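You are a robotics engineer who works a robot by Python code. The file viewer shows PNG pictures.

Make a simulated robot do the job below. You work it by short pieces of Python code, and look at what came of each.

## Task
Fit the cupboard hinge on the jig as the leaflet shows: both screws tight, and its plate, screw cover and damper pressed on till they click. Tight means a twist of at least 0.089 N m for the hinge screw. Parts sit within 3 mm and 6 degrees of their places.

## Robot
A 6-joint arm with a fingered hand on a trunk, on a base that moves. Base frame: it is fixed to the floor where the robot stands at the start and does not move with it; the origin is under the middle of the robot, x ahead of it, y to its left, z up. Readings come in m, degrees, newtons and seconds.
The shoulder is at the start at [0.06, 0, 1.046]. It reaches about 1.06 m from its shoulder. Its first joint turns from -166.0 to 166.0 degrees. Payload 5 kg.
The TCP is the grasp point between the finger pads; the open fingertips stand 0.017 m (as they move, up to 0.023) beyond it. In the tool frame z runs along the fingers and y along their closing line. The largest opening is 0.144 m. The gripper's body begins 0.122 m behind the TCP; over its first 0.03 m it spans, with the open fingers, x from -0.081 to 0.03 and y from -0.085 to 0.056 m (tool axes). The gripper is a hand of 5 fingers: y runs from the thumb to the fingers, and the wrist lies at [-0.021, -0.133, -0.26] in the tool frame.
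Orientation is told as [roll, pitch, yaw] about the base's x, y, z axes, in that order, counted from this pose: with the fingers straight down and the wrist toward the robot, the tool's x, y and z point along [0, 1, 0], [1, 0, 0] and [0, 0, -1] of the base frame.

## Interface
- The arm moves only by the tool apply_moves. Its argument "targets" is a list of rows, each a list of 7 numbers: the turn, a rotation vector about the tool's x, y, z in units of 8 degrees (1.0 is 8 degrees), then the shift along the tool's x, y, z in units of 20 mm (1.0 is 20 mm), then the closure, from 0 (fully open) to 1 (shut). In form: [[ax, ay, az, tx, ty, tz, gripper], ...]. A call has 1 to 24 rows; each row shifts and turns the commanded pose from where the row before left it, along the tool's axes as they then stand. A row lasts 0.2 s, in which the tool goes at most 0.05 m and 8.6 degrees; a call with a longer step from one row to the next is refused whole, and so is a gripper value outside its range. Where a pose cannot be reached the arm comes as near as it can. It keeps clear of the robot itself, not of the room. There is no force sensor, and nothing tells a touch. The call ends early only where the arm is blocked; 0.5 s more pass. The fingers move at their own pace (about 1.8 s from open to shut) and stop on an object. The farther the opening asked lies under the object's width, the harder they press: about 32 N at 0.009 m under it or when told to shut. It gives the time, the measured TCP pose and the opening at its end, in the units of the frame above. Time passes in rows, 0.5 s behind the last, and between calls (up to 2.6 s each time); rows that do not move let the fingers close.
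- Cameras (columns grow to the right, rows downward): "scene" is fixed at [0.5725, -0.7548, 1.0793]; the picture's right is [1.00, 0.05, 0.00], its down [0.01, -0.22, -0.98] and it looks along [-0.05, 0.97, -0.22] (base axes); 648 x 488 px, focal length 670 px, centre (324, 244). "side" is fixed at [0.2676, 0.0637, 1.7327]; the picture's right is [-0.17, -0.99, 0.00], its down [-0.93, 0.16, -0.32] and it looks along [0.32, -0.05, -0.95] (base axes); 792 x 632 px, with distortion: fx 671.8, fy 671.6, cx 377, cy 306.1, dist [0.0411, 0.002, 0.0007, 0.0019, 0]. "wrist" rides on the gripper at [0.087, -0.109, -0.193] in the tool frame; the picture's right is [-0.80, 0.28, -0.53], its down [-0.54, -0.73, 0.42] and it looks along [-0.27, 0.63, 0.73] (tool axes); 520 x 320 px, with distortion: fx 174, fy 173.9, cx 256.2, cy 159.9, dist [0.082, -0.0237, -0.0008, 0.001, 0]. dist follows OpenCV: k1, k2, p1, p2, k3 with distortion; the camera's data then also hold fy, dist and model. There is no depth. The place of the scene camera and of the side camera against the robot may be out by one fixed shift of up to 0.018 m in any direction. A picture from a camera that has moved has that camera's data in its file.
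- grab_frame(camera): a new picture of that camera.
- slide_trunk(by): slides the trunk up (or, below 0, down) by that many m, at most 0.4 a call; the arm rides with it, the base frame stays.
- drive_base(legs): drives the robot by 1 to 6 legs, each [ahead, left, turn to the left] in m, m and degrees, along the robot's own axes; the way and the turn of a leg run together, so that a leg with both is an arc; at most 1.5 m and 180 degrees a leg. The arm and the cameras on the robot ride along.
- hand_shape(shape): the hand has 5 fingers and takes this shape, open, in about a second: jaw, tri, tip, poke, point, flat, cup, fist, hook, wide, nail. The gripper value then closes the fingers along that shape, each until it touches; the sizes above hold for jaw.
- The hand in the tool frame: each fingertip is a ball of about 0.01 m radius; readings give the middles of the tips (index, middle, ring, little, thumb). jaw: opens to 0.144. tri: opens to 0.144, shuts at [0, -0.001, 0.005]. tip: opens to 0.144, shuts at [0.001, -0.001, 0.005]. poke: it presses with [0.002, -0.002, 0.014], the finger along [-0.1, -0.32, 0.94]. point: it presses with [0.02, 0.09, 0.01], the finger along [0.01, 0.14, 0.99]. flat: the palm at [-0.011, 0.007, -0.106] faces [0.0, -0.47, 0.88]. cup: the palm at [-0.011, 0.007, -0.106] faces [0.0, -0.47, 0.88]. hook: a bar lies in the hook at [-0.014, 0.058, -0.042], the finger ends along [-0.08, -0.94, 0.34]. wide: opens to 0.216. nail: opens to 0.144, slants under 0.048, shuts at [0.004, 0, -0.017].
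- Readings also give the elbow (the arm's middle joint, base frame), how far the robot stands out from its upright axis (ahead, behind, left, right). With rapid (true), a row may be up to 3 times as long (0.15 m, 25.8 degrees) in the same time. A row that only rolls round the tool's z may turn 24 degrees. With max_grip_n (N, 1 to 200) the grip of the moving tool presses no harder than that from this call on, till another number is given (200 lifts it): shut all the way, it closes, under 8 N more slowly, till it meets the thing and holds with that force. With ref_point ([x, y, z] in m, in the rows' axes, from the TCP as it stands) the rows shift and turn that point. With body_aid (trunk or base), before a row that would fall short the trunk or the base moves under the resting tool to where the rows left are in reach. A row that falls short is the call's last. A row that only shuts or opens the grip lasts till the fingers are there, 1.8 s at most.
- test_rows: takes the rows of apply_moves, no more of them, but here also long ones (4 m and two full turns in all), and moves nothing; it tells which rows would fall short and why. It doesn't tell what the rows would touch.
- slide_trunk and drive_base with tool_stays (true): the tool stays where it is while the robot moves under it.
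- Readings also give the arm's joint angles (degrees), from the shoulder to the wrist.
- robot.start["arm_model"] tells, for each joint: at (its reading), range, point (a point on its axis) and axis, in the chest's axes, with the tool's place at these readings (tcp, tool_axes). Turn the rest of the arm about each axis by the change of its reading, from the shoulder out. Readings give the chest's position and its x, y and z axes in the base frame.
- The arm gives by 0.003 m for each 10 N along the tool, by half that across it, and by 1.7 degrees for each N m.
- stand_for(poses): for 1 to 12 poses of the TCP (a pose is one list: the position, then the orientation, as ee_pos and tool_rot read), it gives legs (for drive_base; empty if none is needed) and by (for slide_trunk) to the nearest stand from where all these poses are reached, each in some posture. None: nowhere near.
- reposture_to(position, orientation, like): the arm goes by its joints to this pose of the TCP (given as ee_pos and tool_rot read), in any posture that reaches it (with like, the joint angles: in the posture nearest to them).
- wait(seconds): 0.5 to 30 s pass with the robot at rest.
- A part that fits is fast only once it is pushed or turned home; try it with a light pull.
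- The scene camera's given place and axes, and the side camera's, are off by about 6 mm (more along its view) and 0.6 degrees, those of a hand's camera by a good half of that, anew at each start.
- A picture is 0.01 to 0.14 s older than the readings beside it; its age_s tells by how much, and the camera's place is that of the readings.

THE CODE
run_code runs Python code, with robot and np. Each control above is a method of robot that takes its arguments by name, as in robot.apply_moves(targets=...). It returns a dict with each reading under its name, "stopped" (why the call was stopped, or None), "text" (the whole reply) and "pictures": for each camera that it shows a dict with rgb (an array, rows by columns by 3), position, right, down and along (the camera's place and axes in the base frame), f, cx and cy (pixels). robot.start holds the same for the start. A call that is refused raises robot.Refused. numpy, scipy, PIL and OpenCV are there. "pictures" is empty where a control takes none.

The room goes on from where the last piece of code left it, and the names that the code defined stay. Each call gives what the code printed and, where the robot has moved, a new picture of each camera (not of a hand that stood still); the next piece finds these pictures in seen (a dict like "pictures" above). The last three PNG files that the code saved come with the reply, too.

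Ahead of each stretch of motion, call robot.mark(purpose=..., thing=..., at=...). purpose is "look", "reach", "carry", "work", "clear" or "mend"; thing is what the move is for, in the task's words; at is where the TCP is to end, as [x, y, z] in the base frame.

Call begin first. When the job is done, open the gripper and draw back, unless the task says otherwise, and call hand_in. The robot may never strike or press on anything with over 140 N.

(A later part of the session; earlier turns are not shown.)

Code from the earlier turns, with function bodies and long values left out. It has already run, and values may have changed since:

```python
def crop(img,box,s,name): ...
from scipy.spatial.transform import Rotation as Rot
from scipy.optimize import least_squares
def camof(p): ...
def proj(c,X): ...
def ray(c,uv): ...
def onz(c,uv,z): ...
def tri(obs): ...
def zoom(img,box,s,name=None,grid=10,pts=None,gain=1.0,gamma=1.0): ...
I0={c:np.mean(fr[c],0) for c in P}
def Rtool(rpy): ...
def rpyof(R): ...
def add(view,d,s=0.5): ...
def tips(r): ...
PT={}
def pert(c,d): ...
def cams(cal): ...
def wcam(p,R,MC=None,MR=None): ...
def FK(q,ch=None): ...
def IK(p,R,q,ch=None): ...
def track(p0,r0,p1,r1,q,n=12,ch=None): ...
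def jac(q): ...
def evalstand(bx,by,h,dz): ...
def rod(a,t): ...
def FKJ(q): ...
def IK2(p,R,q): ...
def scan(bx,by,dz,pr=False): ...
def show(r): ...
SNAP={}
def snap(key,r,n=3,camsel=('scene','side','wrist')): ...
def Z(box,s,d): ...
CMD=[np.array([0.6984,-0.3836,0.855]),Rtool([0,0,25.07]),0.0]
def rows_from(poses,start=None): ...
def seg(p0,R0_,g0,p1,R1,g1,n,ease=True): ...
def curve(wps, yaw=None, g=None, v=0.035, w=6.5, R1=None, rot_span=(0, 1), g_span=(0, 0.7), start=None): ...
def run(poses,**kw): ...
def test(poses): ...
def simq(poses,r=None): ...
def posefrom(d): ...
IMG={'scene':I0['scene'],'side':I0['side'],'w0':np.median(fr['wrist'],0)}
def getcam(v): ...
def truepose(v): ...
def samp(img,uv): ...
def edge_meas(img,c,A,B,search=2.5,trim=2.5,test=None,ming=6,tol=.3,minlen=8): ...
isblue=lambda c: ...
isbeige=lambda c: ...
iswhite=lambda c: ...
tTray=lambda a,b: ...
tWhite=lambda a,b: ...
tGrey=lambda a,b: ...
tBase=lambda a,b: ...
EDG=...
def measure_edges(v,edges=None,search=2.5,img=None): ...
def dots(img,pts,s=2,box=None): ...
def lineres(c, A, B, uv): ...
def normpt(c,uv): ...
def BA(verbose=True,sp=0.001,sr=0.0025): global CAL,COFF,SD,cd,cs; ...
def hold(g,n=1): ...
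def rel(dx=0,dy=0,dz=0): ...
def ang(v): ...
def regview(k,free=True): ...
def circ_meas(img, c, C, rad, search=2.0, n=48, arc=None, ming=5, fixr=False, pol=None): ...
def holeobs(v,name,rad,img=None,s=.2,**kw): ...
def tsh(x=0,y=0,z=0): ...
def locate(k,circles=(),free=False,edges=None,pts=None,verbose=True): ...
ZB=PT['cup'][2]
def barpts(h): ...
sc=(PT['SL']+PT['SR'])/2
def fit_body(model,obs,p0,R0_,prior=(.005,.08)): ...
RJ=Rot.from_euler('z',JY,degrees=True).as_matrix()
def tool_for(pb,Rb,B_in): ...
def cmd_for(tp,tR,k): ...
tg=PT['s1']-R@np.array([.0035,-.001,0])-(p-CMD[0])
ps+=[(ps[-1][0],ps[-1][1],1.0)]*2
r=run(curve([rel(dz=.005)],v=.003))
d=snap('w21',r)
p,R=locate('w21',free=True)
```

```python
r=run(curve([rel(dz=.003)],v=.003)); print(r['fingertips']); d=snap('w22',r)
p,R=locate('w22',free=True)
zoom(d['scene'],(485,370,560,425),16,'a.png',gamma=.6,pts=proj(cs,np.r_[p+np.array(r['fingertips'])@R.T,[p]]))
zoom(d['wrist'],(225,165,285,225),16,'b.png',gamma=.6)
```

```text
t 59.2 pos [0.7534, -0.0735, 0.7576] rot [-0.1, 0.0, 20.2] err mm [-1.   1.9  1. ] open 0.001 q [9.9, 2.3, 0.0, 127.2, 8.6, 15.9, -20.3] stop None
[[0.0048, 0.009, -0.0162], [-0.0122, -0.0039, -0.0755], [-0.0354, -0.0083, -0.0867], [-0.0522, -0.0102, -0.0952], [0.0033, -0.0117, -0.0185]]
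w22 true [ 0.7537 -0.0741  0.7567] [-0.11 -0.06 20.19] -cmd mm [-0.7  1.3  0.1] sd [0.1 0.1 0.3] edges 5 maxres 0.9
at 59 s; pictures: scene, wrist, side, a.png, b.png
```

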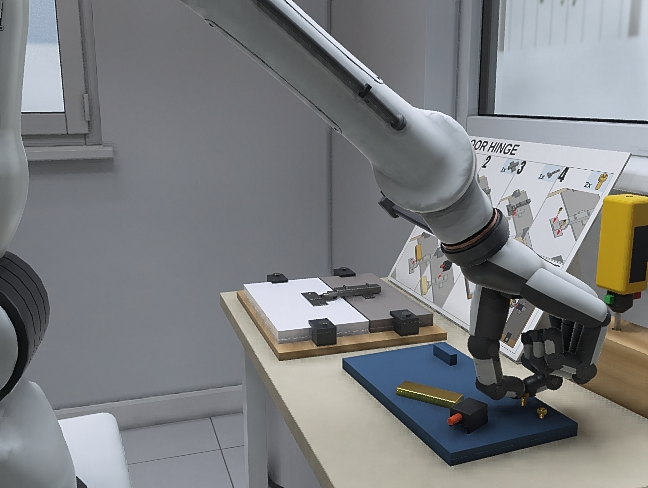

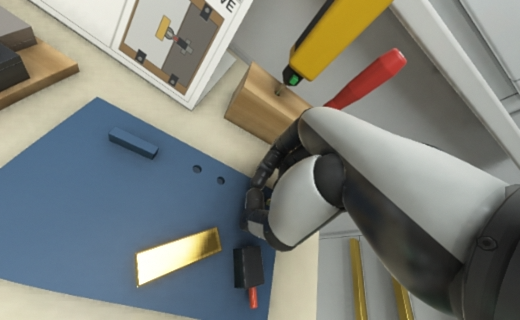

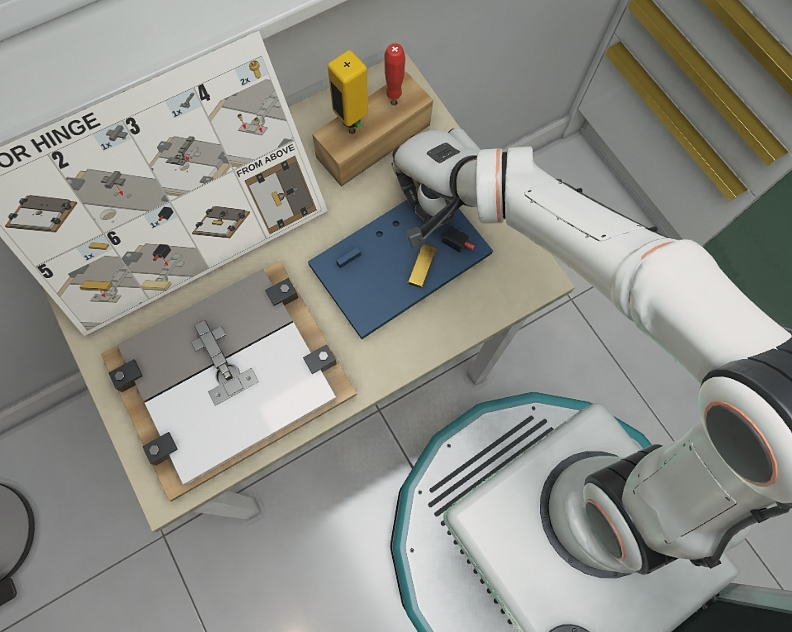

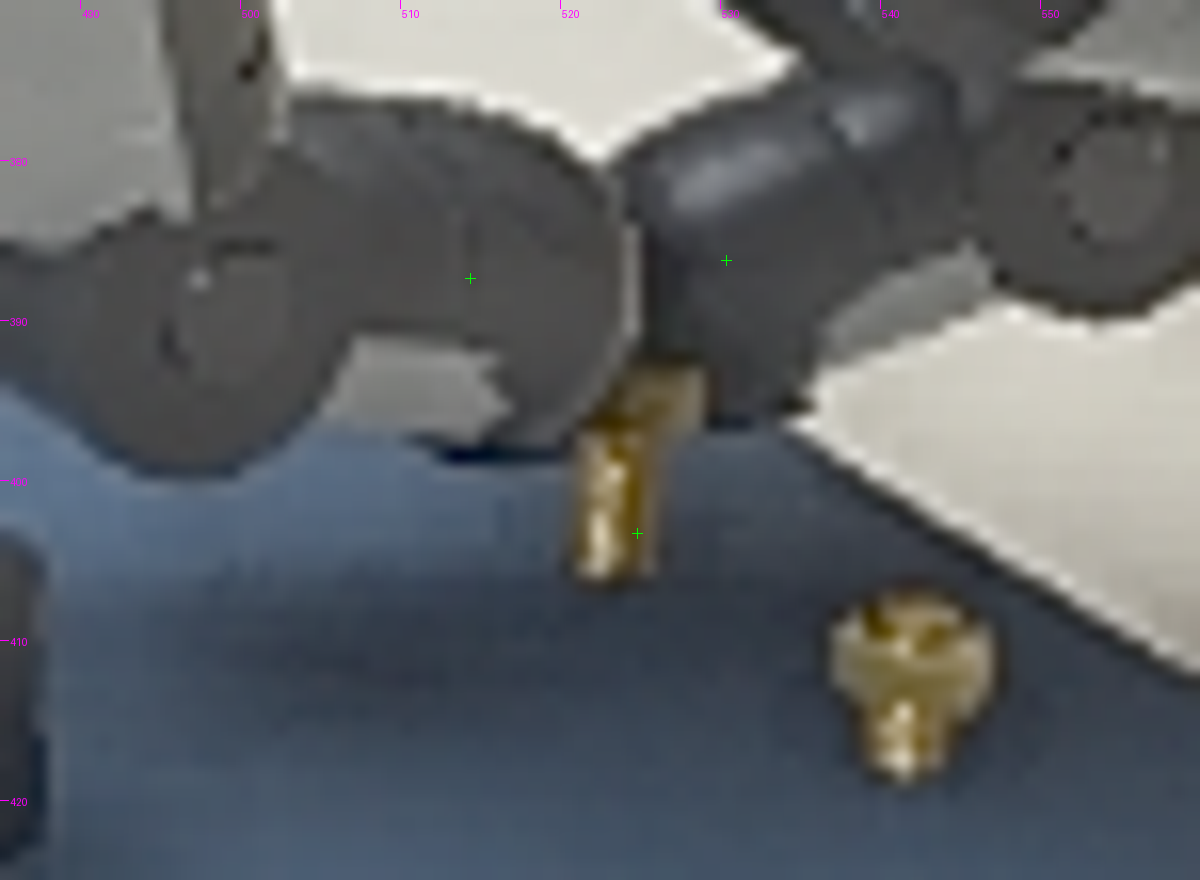

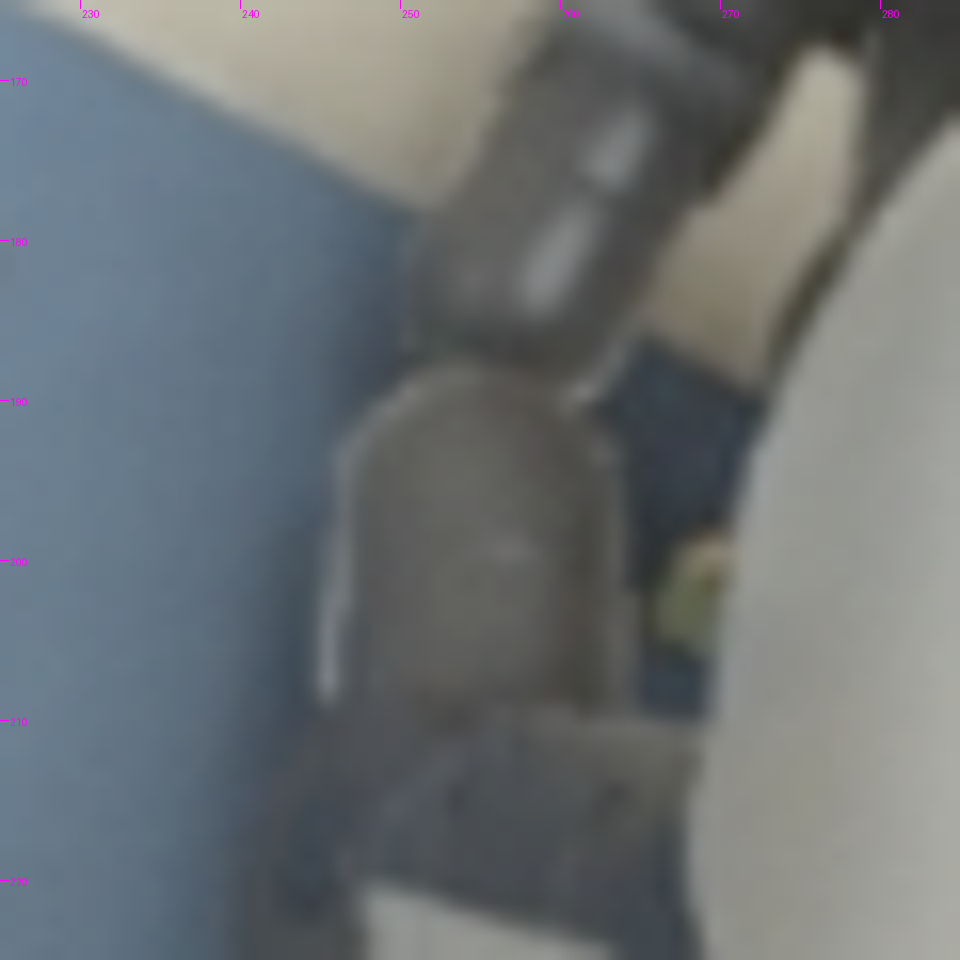

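```python
r=run(curve([rel(dz=.034)],v=.006)); print(r['fingertips']); d=snap('w23',r)
p,R=locate('w23',free=True)
vert=np.array([p+R@np.array([.003,-.0005,z]) for z in(-.007,0,.005,.01)])
zoom(d['scene'],(485,335,560,415),15,'a.png',gamma=.8,pts=proj(cs,vert))
zoom(d['wrist'],(225,165,285,225),16,'b.png',gamma=.6,pts=proj(getcam('w23'),vert))
```

```text
t 60.9 pos [0.754, -0.0742, 0.7923] rot [-0.1, 0.0, 20.2] err mm [-0.4  1.2  1.7] open 0.0004 q [10.0, -0.8, 0.0, 125.1, 3.8, 22.0, -18.6] stop None
[[0.0048, 0.009, -0.0162], [-0.0122, -0.0039, -0.0755], [-0.0354, -0.0083, -0.0867], [-0.0522, -0.0102, -0.0952], [0.0036, -0.0114, -0.0187]]
w23 true [ 0.7541 -0.0747  0.7914] [-0.1  -0.04 20.19] -cmd mm [-0.3  0.7  0.8] sd [0.2 0.2 0.3] edges 5 maxres 0.9
at 61 s; pictures: scene, wrist, side, a.png, b.png
```

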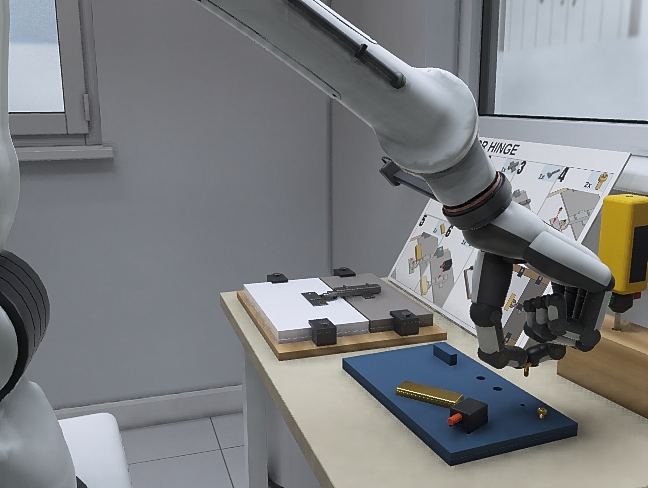

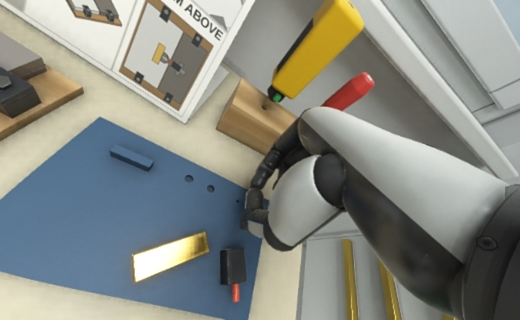

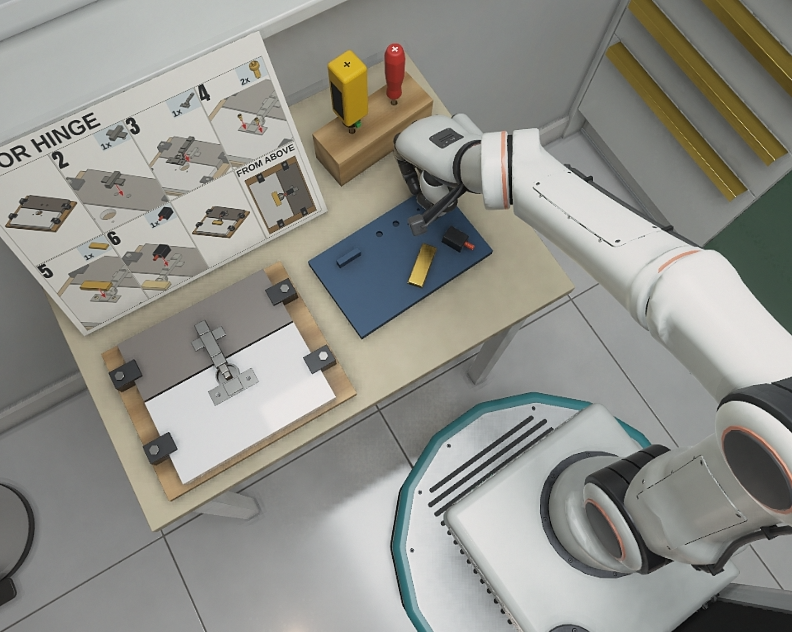

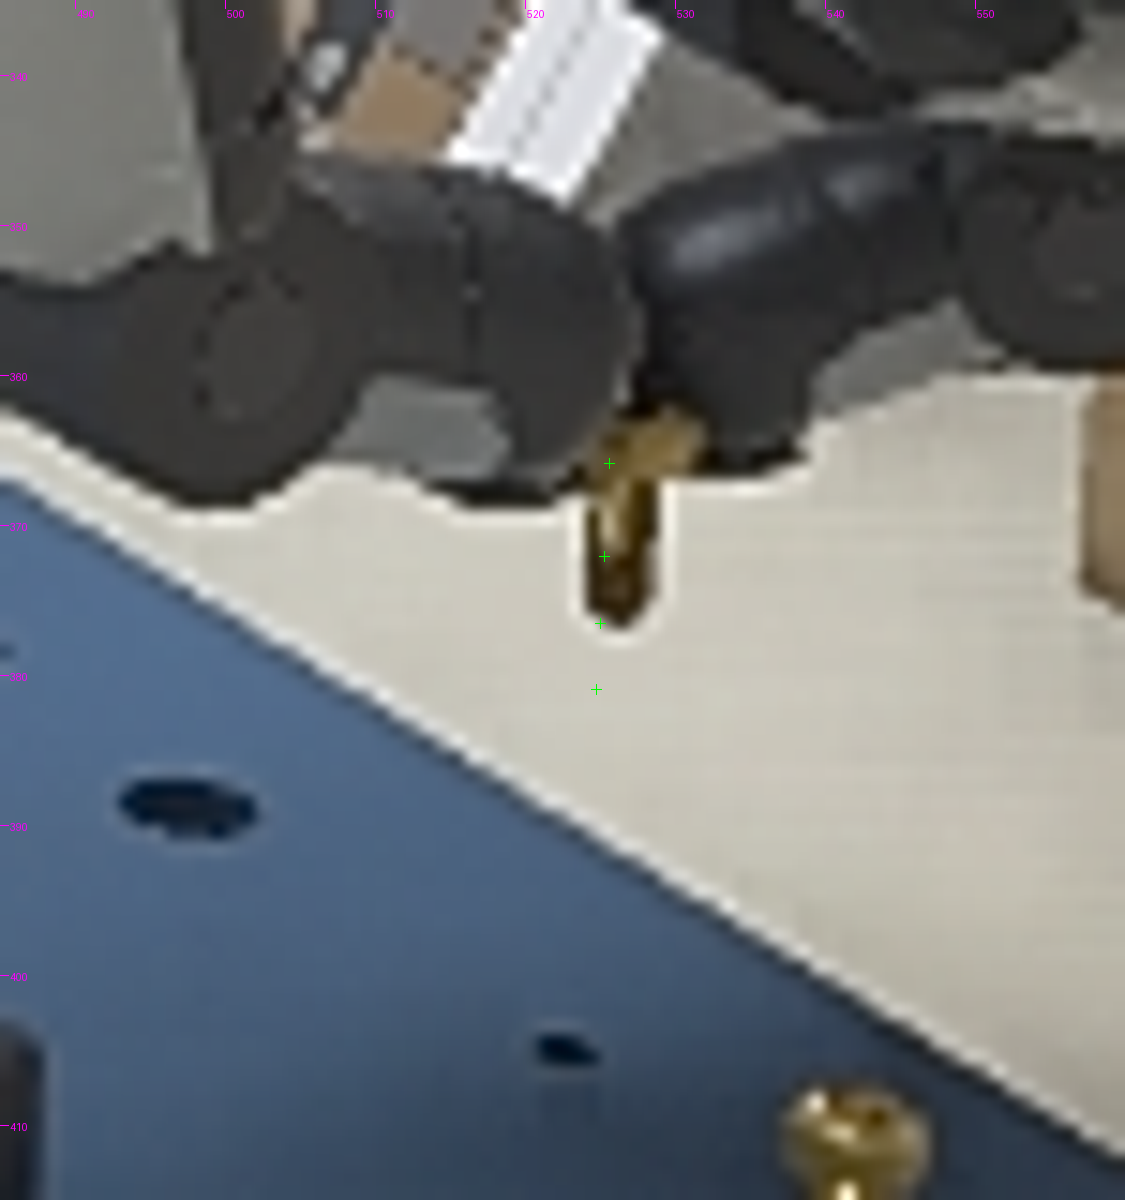

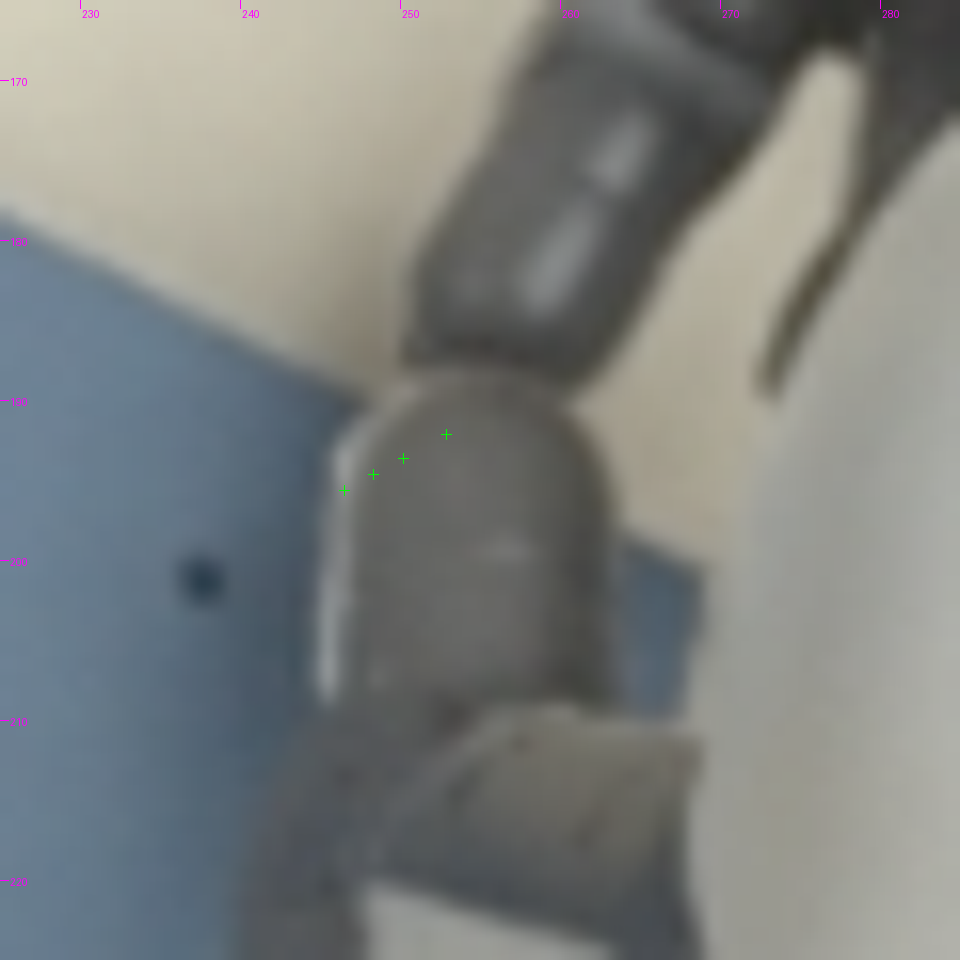

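```python
SL,SR=PT['SL'],PT['SR']
Rm=Rtool([0,0,-8]); tg=SL-Rm@np.array([.001,0,0])
ps=curve([[0.72,-0.01,0.82],[tg[0]+.02,tg[1]-.04,0.82],[tg[0],tg[1],0.80]],yaw=-8,v=.022)
test(ps); simq(ps)
r=run(ps); print(r['fingertips']); d=snap('w24',r)
p,R=locate('w24',free=True)
vert=np.array([p+R@np.array([.001,0,z]) for z in(-.007,0,.0047)])
zoom(d['scene'],(280,255,345,310),18,'a.png',gamma=.8,pts=proj(cs,np.r_[vert,[SL+[0,0,.002]]]))
zoom(d['wrist'],(200,150,300,240),11,'b.png',gamma=.8,pts=proj(getcam('w24'),np.r_[vert,[SL+[0,0,.002],SR+[0,0,.002]]]))
```

```text
every row is in reach
fingertips at the last pose, as now bent (base frame): [[0.509, 0.271, 0.816], [0.493, 0.256, 0.876], [0.486, 0.234, 0.887], [0.482, 0.218, 0.895], [0.488, 0.273, 0.818]]
end q [-53.  17.   0. 102. -63.  77.  84.] minsv 0.043 max dq 9.3 e 0.0
t 65.8 pos [0.4997, 0.2682, 0.7991] rot [0.1, 0.0, -8.3] err mm [ 0.1  1.1 -0.9] open 0.0001 q [-52.5, 16.9, 0.0, 101.8, -63.0, 76.6, 83.8] stop None
[[0.0054, 0.0078, -0.0144], [-0.0121, -0.0036, -0.0799], [-0.0363, -0.0074, -0.0903], [-0.0516, -0.0078, -0.0983], [0.0027, -0.0124, -0.0189]]
w24 true [0.4998 0.2683 0.8002] [ 0.12 -0.01 -8.21] -cmd mm [0.2 1.2 0.2] sd [0.3 0.7 0.3] edges 4 maxres 1.1
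at 66 s; pictures: scene, wrist, side, a.png, b.png
```

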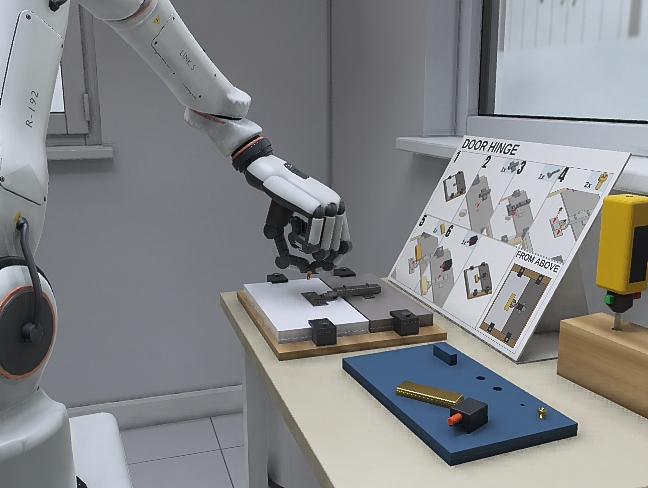

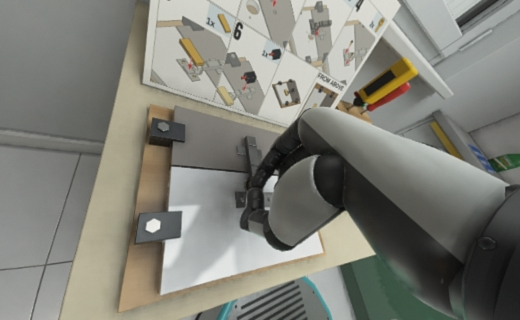

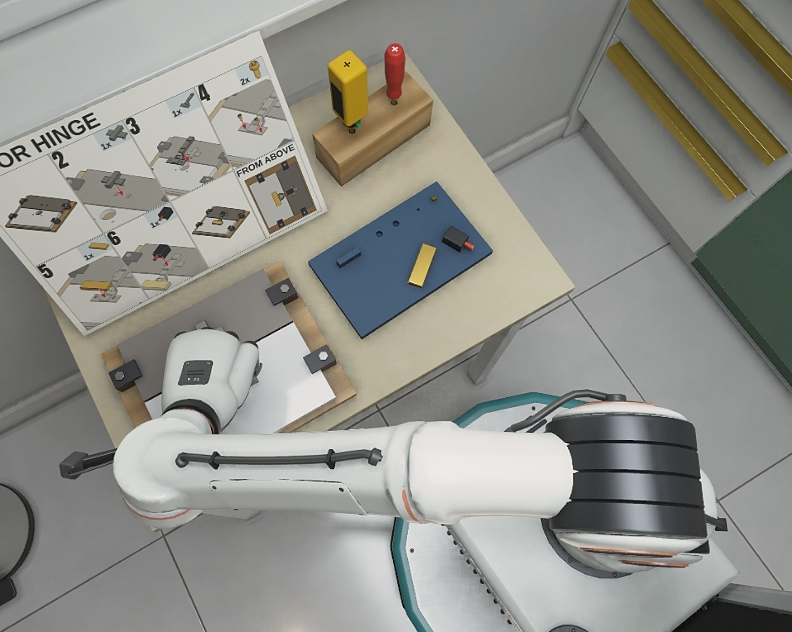

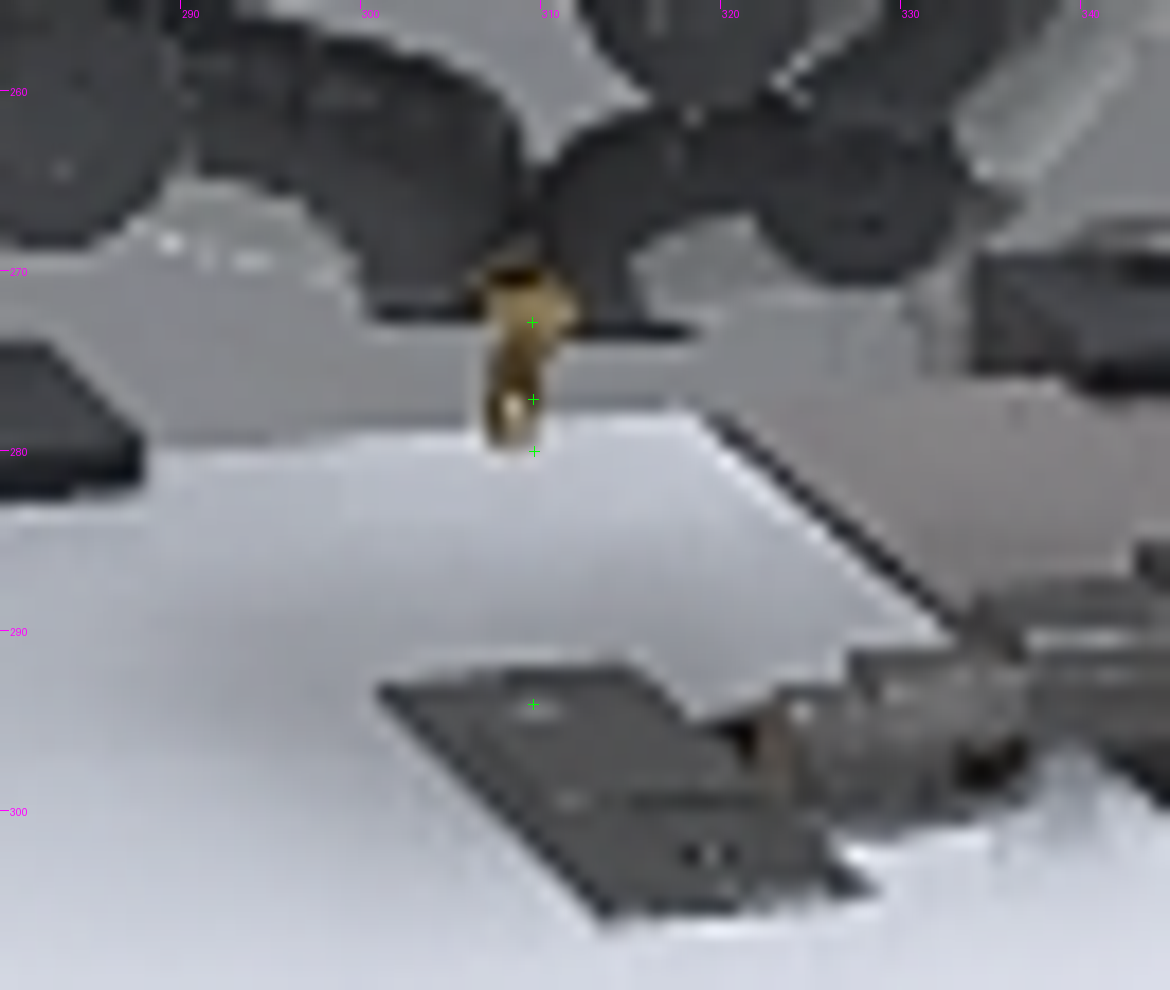

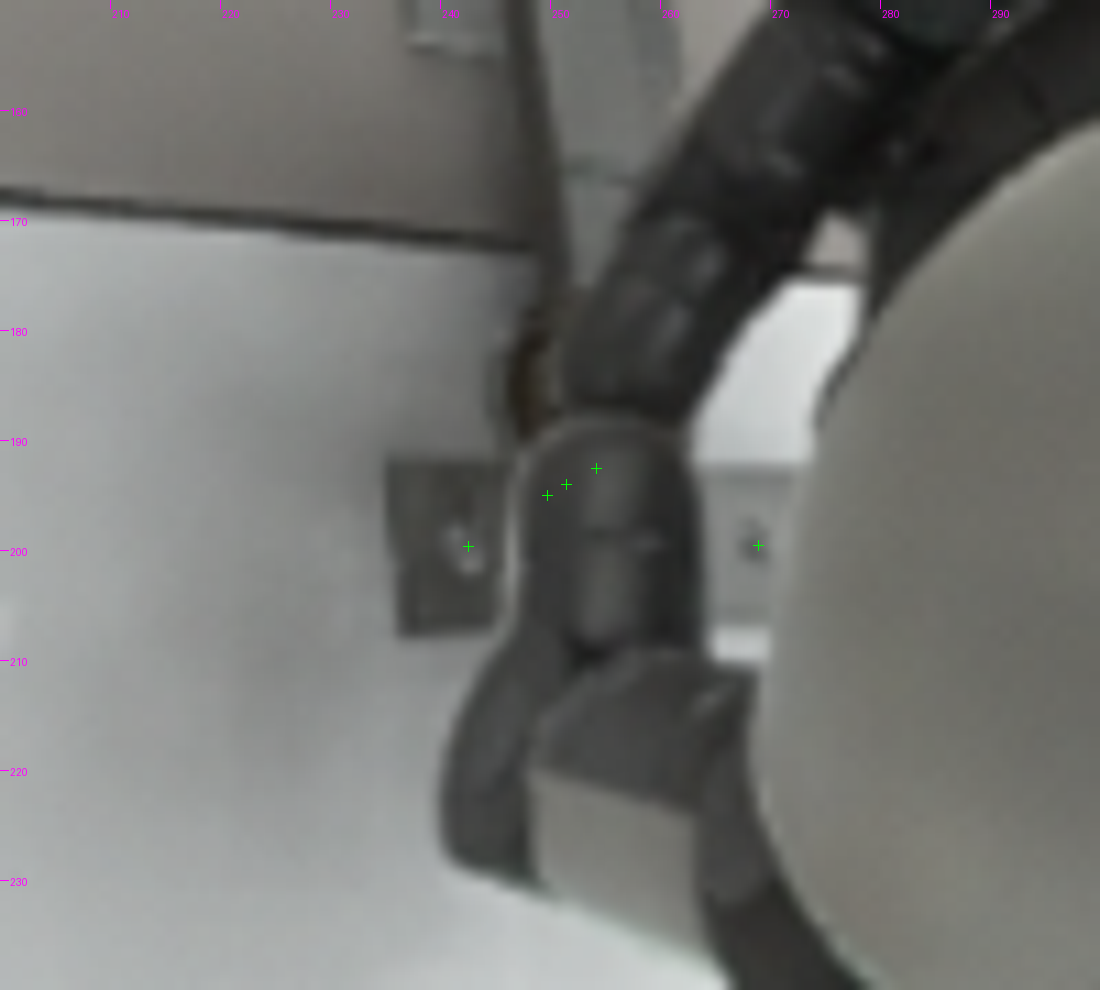

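```python
# seated hinge as landmarks
def fit_edges_body(model_edges,views,p0,R0_,test=None,prior=(.002,.02),search=1.5):
    for it in range(2):
        L=[]
        for c,img in views:
            for A,B in model_edges:
                m=edge_meas(img,c,p0+R0_@A,p0+R0_@B,search,trim=1.5,test=test,minlen=5)
                if m: L+=[(c,A,B,normpt(c,uv)) for uv in m[0]]
        def f(x):
            R=Rot.from_rotvec(x[3:]).as_matrix()@R0_; p=p0+x[:3]
            return np.r_[[lineres(c,(p+R@A)[None],(p+R@B)[None],u[None])[0]/.2 for c,A,B,u in L],x[:3]/prior[0],x[3:]/prior[1]]
        s=least_squares(f,np.zeros(6),x_scale=.001,loss='soft_l1'); p0=p0+s.x[:3]; R0_=Rot.from_rotvec(s.x[3:]).as_matrix()@R0_
    print('n',len(L),'res',(s.fun[:-6]*.2).round(1)); return p0,R0_
fl=[np.array([x,y,0.]) for x,y in((.0118,.035),(-.0118,.035),(-.0118,-.035),(.0118,-.035))]
FE=[(fl[0],fl[1]),(fl[1],fl[2]),(fl[2],fl[3]),(fl[0],fl[0]-[0,.017,0]),(fl[3],fl[3]+[0,.017,0])]
hp_,hR_=fit_edges_body(FE,[(cd,SNAP['w18']['side']),(getcam('w17'),IMG['w17'])],np.r_[sc[:2],ZB+.002],RJ)
print('hinge off',((hp_-sc)@RJ*1e3).round(2),Rot.from_matrix(RJ.T@hR_).as_euler('xyz',degrees=True).round(2))
for n,v in zip(('fFL','fNL','fNR','fFR'),fl): PT[n]=hp_+hR_@v
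PT['fFL2']=hp_+hR_@(fl[0]-[0,.017,0]); PT['fFR2']=hp_+hR_@(fl[3]+[0,.017,0])
tFl=lambda a,b:a.sum()>b.sum()+50 and a.min()>110
EDG_J=EDG+[('fFL','fNL',tFl,0),('fNL','fNR',tFl,0),('fNR','fFR',tFl,0),('fFL','fFL2',tFl,0),('fFR','fFR2',tFl,0)]
p,R=locate('w24',free=True,edges=EDG_J)
def rowcent(img,x0,x1,ys):
    out=[]
    for y in ys:
        row=img[y,x0:x1].astype(float); w=np.clip(row[:,0]-row[:,2]-6,0,None); lum=row.mean(1); bg=(lum[0]+lum[-1])/2
        dk=np.clip(bg-lum,0,None); xs=np.arange(x0,x1)+.5
        out.append((y+.5,round((w*xs).sum()/max(w.sum(),1e-6),2),round((dk*xs).sum()/max(dk.sum(),1e-6),2)))
    return out
print(rowcent(SNAP['w24']['scene'],304,314,range(270,281)))
print(rowcent(SNAP['w23']['scene'],521,532,range(366,378)))
print(SNAP['w24']['scene'][269:282,304:314].mean(2).round(0))
print(SNAP['w23']['scene'][366:378,521:532].mean(2).round(0))
```

```text
n 20 res [ 0.4  0.5  0.5  0.6  0.1  0.1 -0.1 -0.2  0.2  0.2 -0.2  0.   0.   0.3 -0.   0.2  0.   0.1  0.   0.1]
hinge off [ 0.25 -0.12  1.61] [ 0.4  -2.18  0.08]
w24 true [0.4998 0.2683 0.8002] [ 0.12 -0.02 -8.21] -cmd mm [0.2 1.2 0.2] sd [0.3 0.6 0.3] edges 5 maxres 1.1
[(270.5, np.float64(309.21), np.float64(309.15)), (271.5, np.float64(309.41), np.float64(308.75)), (272.5, np.float64(309.62), np.float64(305.68)), (273.5, np.float64(309.54), np.float64(312.14)), (274.5, np.float64(309.18), np.float64(308.96)), (275.5, np.float64(308.93), np.float64(308.51)), (276.5, np.float64(308.68), np.float64(308.6)), (277.5, np.float64(308.55), np.float64(308.72)), (278.5, np.float64(308.44), np.float64(307.26)), (279.5, np.float64(308.32), np.float64(308.56)), (280.5, np.float64(0.0), np.float64(308.76))]
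[(366.5, np.float64(527.68), np.float64(526.1)), (367.5, np.float64(527.22), np.float64(524.88)), (368.5, np.float64(526.77), np.float64(525.93)), (369.5, np.float64(526.36), np.float64(526.84)), (370.5, np.float64(526.36), np.float64(526.7)), (371.5, np.float64(526.49), np.float64(526.37)), (372.5, np.float64(526.65), np.float64(526.34)), (373.5, np.float64(526.68), np.float64(526.33)), (374.5, np.float64(526.49), np.float64(526.34)), (375.5, np.float64(526.55), np.float64(526.07)), (376.5, np.float64(526.55), np.float64(526.34)), (377.5, np.float64(526.55), np.float64(531.12))]
[[ 42.  35.  33.  51.  51.  39.  21.  29.  33.  38.]
 [ 43.  43.  62.  22.   8.  15.  53.  29.  39.  40.]
 [ 60.  37.  24.  72.  75.  89.  86.  68.  35.  41.]
 [ 27.  22.  20.  86.  85.  91. 101. 109.  41.  47.]
 [118. 119. 122. 123.  64.  60.  87.  45.  21.  27.]
 [118. 118. 123.  80.  37.  51.  69. 132. 122. 123.]
 [115. 115. 126.  53.  36.  41. 119. 122. 117. 118.]
 [114. 115. 127.  53.  36.  30. 114. 116. 115. 114.]
 [113. 112. 125.  30. 148.  49. 103. 106. 105. 103.]
 [103. 103. 143.  35. 102.  96. 175. 165. 183. 183.]
 [195. 196. 206.  78.  98. 120. 194. 185. 185. 183.]
 [179. 180. 185. 192. 172. 189. 183. 178. 180. 180.]
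 [177. 179. 177. 175. 176. 176. 179. 177. 179. 180.]]
[[ 76.  79.  14.  53.  52.  62.  71.  80.  81.  75.  34.]
 [ 57.  20.  37.  38.  55.  96.  32.  43. 218. 192. 196.]
 [ 39. 148. 194. 105. 100.  83.  28.  36. 227. 192. 191.]
 [222. 210. 228.  36. 137.  64.  28.  35. 226. 191. 188.]
 [188. 189. 222.  34. 138.  71.  21.  35. 223. 189. 184.]
 [186. 188. 225.  31.  80.  68.  20. 102. 214. 188. 186.]
 [186. 192. 200.  25.  44.  18.  23.  97. 212. 186. 183.]
 [186. 192. 203.  30.  25.  31.  25.  95. 208. 184. 184.]
 [186. 192. 202.  31.  32.  41.  21.  92. 205. 188. 187.]
 [185. 189. 217.  43.  20.  20.  36. 171. 198. 188. 186.]
 [185. 186. 199. 199.  92.  38. 138. 207. 189. 186. 186.]
 [186. 185. 187. 196. 207. 211. 202. 191. 185. 184. 184.]]
at 66 s; pictures: none, as the robot has not moved
```

```python
def intool(obs,prior=None):
    def f(x):
        o=[]
        for cam,k,uv,s in obs:
            p,R=truepose(k); c=cs if cam=='scene' else cd if cam=='side' else getcam(k); o.append((proj(c,p+R@x)-uv)/s)
        if prior is not None: o.append((x-prior[0])/prior[1])
        return np.concatenate(o)
    s=least_squares(f,np.zeros(3) if prior is None else prior[0],x_scale=.001); sd=np.sqrt(np.diag(np.linalg.inv(s.jac.T@s.jac)))
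    print('in tool',(s.x*1e3).round(2),'sd',(sd*1e3).round(2),'res',s.fun.round(1)); return s.x
tipo=[('scene','w23',np.array([526.3,376.2]),np.array([.2,.4])),('scene','w24',np.array([308.45,279.7]),np.array([.2,.4]))]
tp1=intool(tipo)
hd1=intool([('scene','w23',np.array([526.7,365.8]),np.array([.3,.6])),('scene','w24',np.array([309.3,272.1]),np.array([.2,.5]))])
print(proj(cs,SL),proj(cs,SR),proj(cs,PT['cup']))
print(I0['scene'][293:298,305:314].mean(2).round(0)); print(I0['scene'][302:307,315:324].mean(2).round(0))
```

```text
in tool [-0.71 -1.54  3.17] sd [0.44 0.25 0.4 ] res [-0.   0.5  0.1 -0.8]
in tool [ 1.2  -0.51 -8.  ] sd [0.53 0.26 0.54] res [ 0.  -0.2 -0.   0.3]
[309.6758 295.3523] [318.8154 304.148 ] [326.5139 298.4221]
[[225. 225. 226. 227. 226. 225. 225. 225. 224.]
 [224. 225. 230. 235. 232. 234. 230. 226. 224.]
 [225. 226. 233. 116. 161. 181. 220. 228. 225.]
 [225. 226. 231. 235. 236. 232. 229. 227. 225.]
 [225. 225. 226. 227. 227. 226. 226. 226. 225.]]
[[226. 226. 227. 230. 231. 232. 236. 241. 244.]
 [227. 228. 232. 225. 218. 231. 228. 228. 228.]
 [227. 228. 219. 169. 174. 211. 227. 226. 226.]
 [227. 227. 230. 234. 233. 230. 227. 227. 227.]
 [228. 227. 227. 227. 227. 228. 228. 227. 227.]]
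at 66 s; pictures: none, as the robot has not moved
```

```python
def R_upright(yaw,axis):
    axis=np.array(axis,float)/np.linalg.norm(axis); rv=np.cross(axis,[0,0,1.]); rv=rv/max(np.linalg.norm(rv),1e-9)*np.arccos(axis[2])
    return Rtool([0,0,yaw])@Rot.from_rotvec(rv).as_matrix()
ZF=ZB+.0018
ax1=np.array([-.15,-.07,1]); R1=R_upright(40,ax1); print(R1@ax1,rpyof(R1))
tgt=np.r_[SL[:2],ZF+.003]-R1@tp1-np.array([-.0004,.001,.0002])
ps=curve([tgt+[0,0,.006],tgt],R1=R1,v=.004,w=5,rot_span=(0,.9))
test(ps); simq(ps)
r=run(ps); print(r['fingertips']); d=snap('w25',r)
p,R=locate('w25',free=True,edges=EDG_J)
vert=np.array([p+R@tp1,p+R@hd1]); print('tip off',((vert[0]-SL)*1e3).round(1))
zoom(d['scene'],(280,260,345,315),18,'a.png',gamma=.8,pts=proj(cs,np.r_[vert,[SL+[0,0,.002]]]))
zoom(d['wrist'],(200,150,300,240),11,'b.png',gamma=.8,pts=proj(getcam('w25'),np.r_[vert,[SL+[0,0,.002],SR+[0,0,.002]]]))
print(d['scene'][281:297,303:316].mean(2).round(0)); print(proj(cs,vert))
```

```text
[-0.      0.     -1.0136] [ 8.5308 -3.96   39.7045]
every row is in reach
fingertips at the last pose, as now bent (base frame): [[0.504, 0.275, 0.795], [0.508, 0.245, 0.856], [0.522, 0.223, 0.862], [0.532, 0.209, 0.867], [0.49, 0.26, 0.797]]
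end q [-40.   3.   0. 125. -47.  17.  62.] minsv 0.033 max dq 7.6 e 0.0
t 68.5 pos [0.5004, 0.2677, 0.7789] rot [8.5, -4.0, 39.6] err mm [-0.6 -0.4  0.1] open 0.0001 q [-40.3, 3.3, 0.0, 125.0, -47.7, 17.3, 62.5] stop None
[[0.0054, 0.0085, -0.0151], [-0.012, -0.0036, -0.081], [-0.0364, -0.0074, -0.0916], [-0.0516, -0.0078, -0.0983], [0.0026, -0.0116, -0.0185]]
w25 true [0.5007 0.2683 0.7792] [ 8.55 -4.02 39.59] -cmd mm [-0.3  0.2  0.4] sd [0.1 0.2 0.3] edges 7 maxres 4.1
tip off [ 0.1 -0.8  5. ]
[[ 31.  32.  32.  33.  33.  33.  42.  32.  21.  28.  40.  39.  35.]
 [ 30.  32.  33.  35.  35.  35.  44.  59.  21.  27.  30.  36.  33.]
 [ 24.  28.  31.  35.  35.  36.  43.  26.  20.  39.  27.  34.  39.]
 [112.  81.  54.  35.  31.  42.  53.  63.  59.  68.  38.  44.  25.]
 [ 98.  97.  32.  30.  33.  51.  36.  77.  64.  60.  19.  36. 105.]
 [ 89.  93.  47.  44.  75.  73.  35.  57. 110. 168. 163. 221. 215.]
 [ 60.  50.  35.  33.  43.  29.  37.  48. 189. 185. 187. 184. 179.]
 [ 82.  33.  81. 115. 215.  43.  12.  38. 191. 168. 178. 178. 175.]
 [211. 210. 192. 175. 185.  44.  35.  36. 187. 164. 172. 177. 175.]
 [166. 157. 154. 163. 193.  46.  65.  76. 177. 172. 181. 181. 179.]
 [165. 178. 170. 170. 155.  43.  70. 126. 160. 163. 147. 149. 197.]
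 [144. 123. 114.  80.  85.  46.  77.  94.  45.  46.  44.  42.  95.]
 [ 49.  51.  50.  52.  54.  55.  83.  54.  45.  54.  54.  54.  49.]
 [ 57.  60.  54.  59.  56.  57.  56.  74.  57.  58.  57.  59.  57.]
 [ 48.  60.  62.  60.  59.  58.  59.  65.  65.  62.  59.  59.  58.]
 [ 71.  49.  57.  44.  62.  61.  58.  63.  63.  64.  64.  64.  64.]]
[[309.6519 292.4602]
 [309.6151 285.4489]]
at 68 s; pictures: scene, wrist, side, a.png, b.png
```

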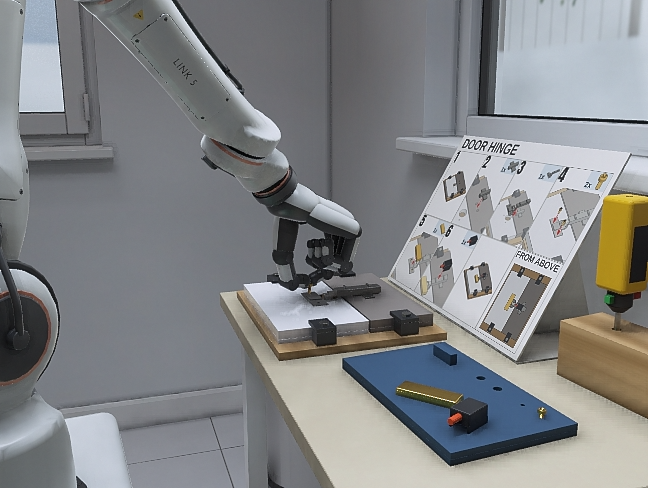

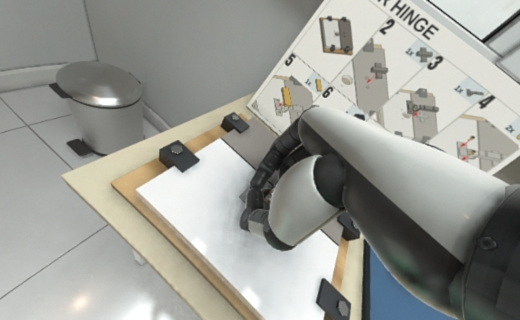

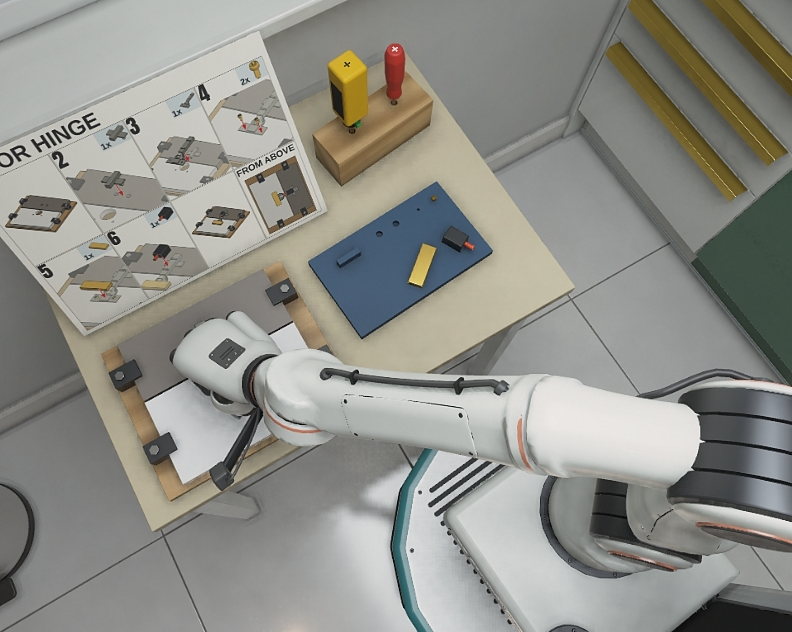

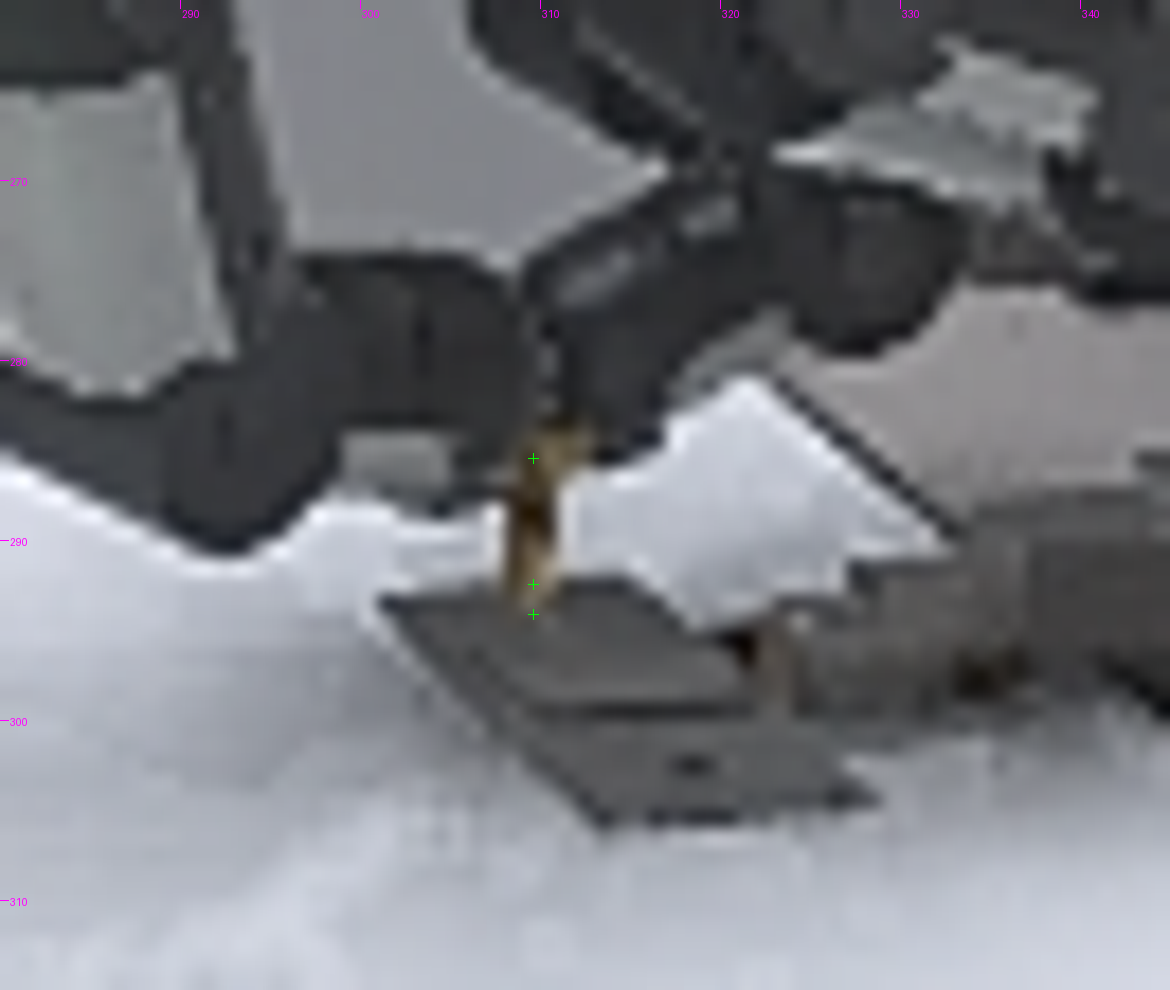

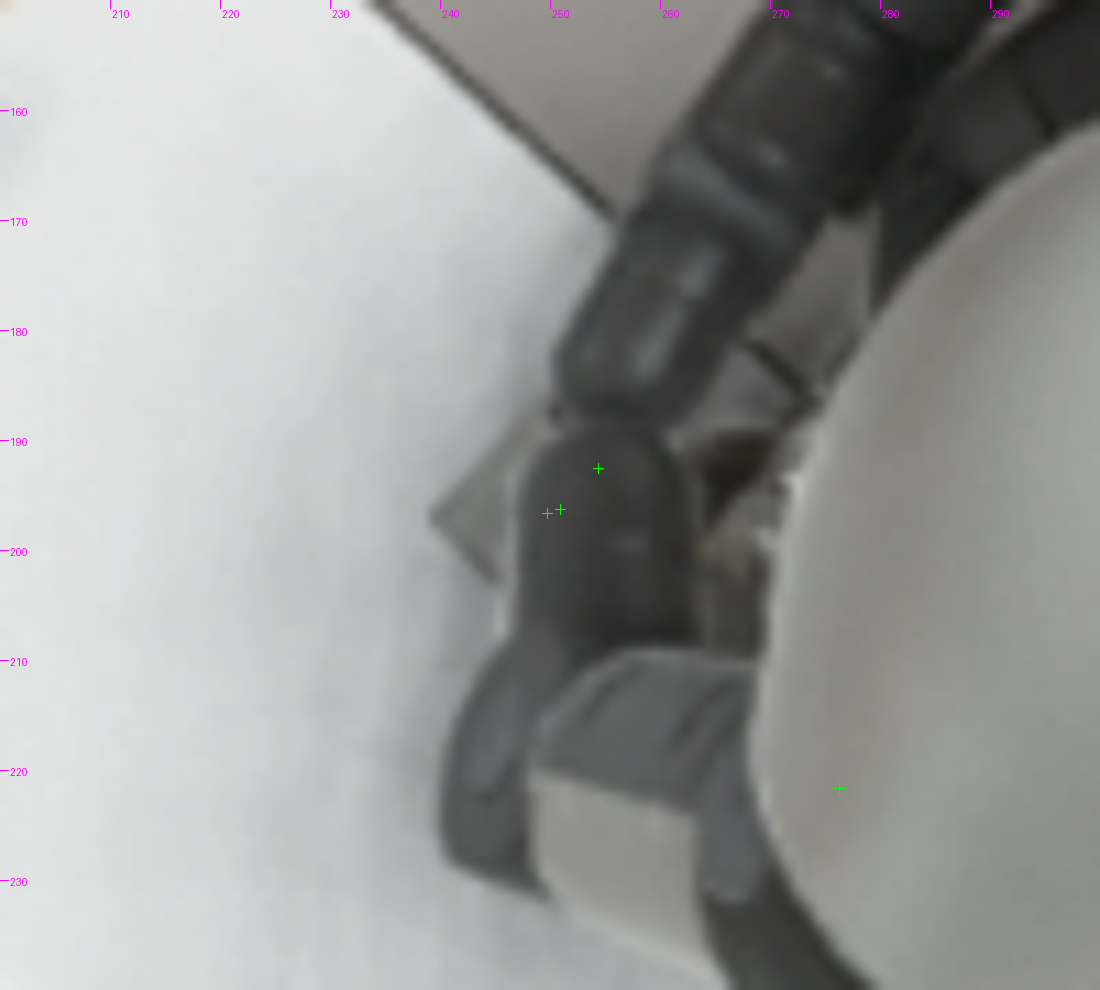

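```python
tg=rel(dy=.0005)
ps=curve([tg-[0,0,.001]],v=.001); ps+=curve([tg-[0,0,.0072]],v=.0016,start=list(ps[-1]))
r=run(ps); print(r['fingertips']); d=snap('w26',r)
p,R=locate('w26',free=True,edges=EDG_J)
vert=np.array([p+R@tp1,p+R@hd1]); print('tip off',((vert[0]-SL)*1e3).round(1))
zoom(d['scene'],(280,260,345,315),18,'a.png',gamma=.7,pts=proj(cs,np.r_[vert,[SL+[0,0,.002]]]))
zoom(d['wrist'],(200,150,300,240),11,'b.png',gamma=.8)
```

```text
t 69.9 pos [0.5005, 0.27, 0.7749] rot [8.6, -4.0, 39.6] err mm [-0.5  1.4  3.3] open 0.0002 q [-40.3, 3.8, 0.0, 125.1, -49.8, 16.7, 65.1] stop None
[[0.0054, 0.0085, -0.0151], [-0.012, -0.0036, -0.081], [-0.0364, -0.0074, -0.0916], [-0.0516, -0.0078, -0.0983], [0.0026, -0.0116, -0.0185]]
w26 true [0.5008 0.2696 0.7752] [ 8.66 -4.04 39.52] -cmd mm [-0.3  1.   3.5] sd [0.1 0.2 0.3] edges 6 maxres 1.0
tip off [0.1 0.5 0.9]
at 70 s; pictures: scene, wrist, side, a.png, b.png
```

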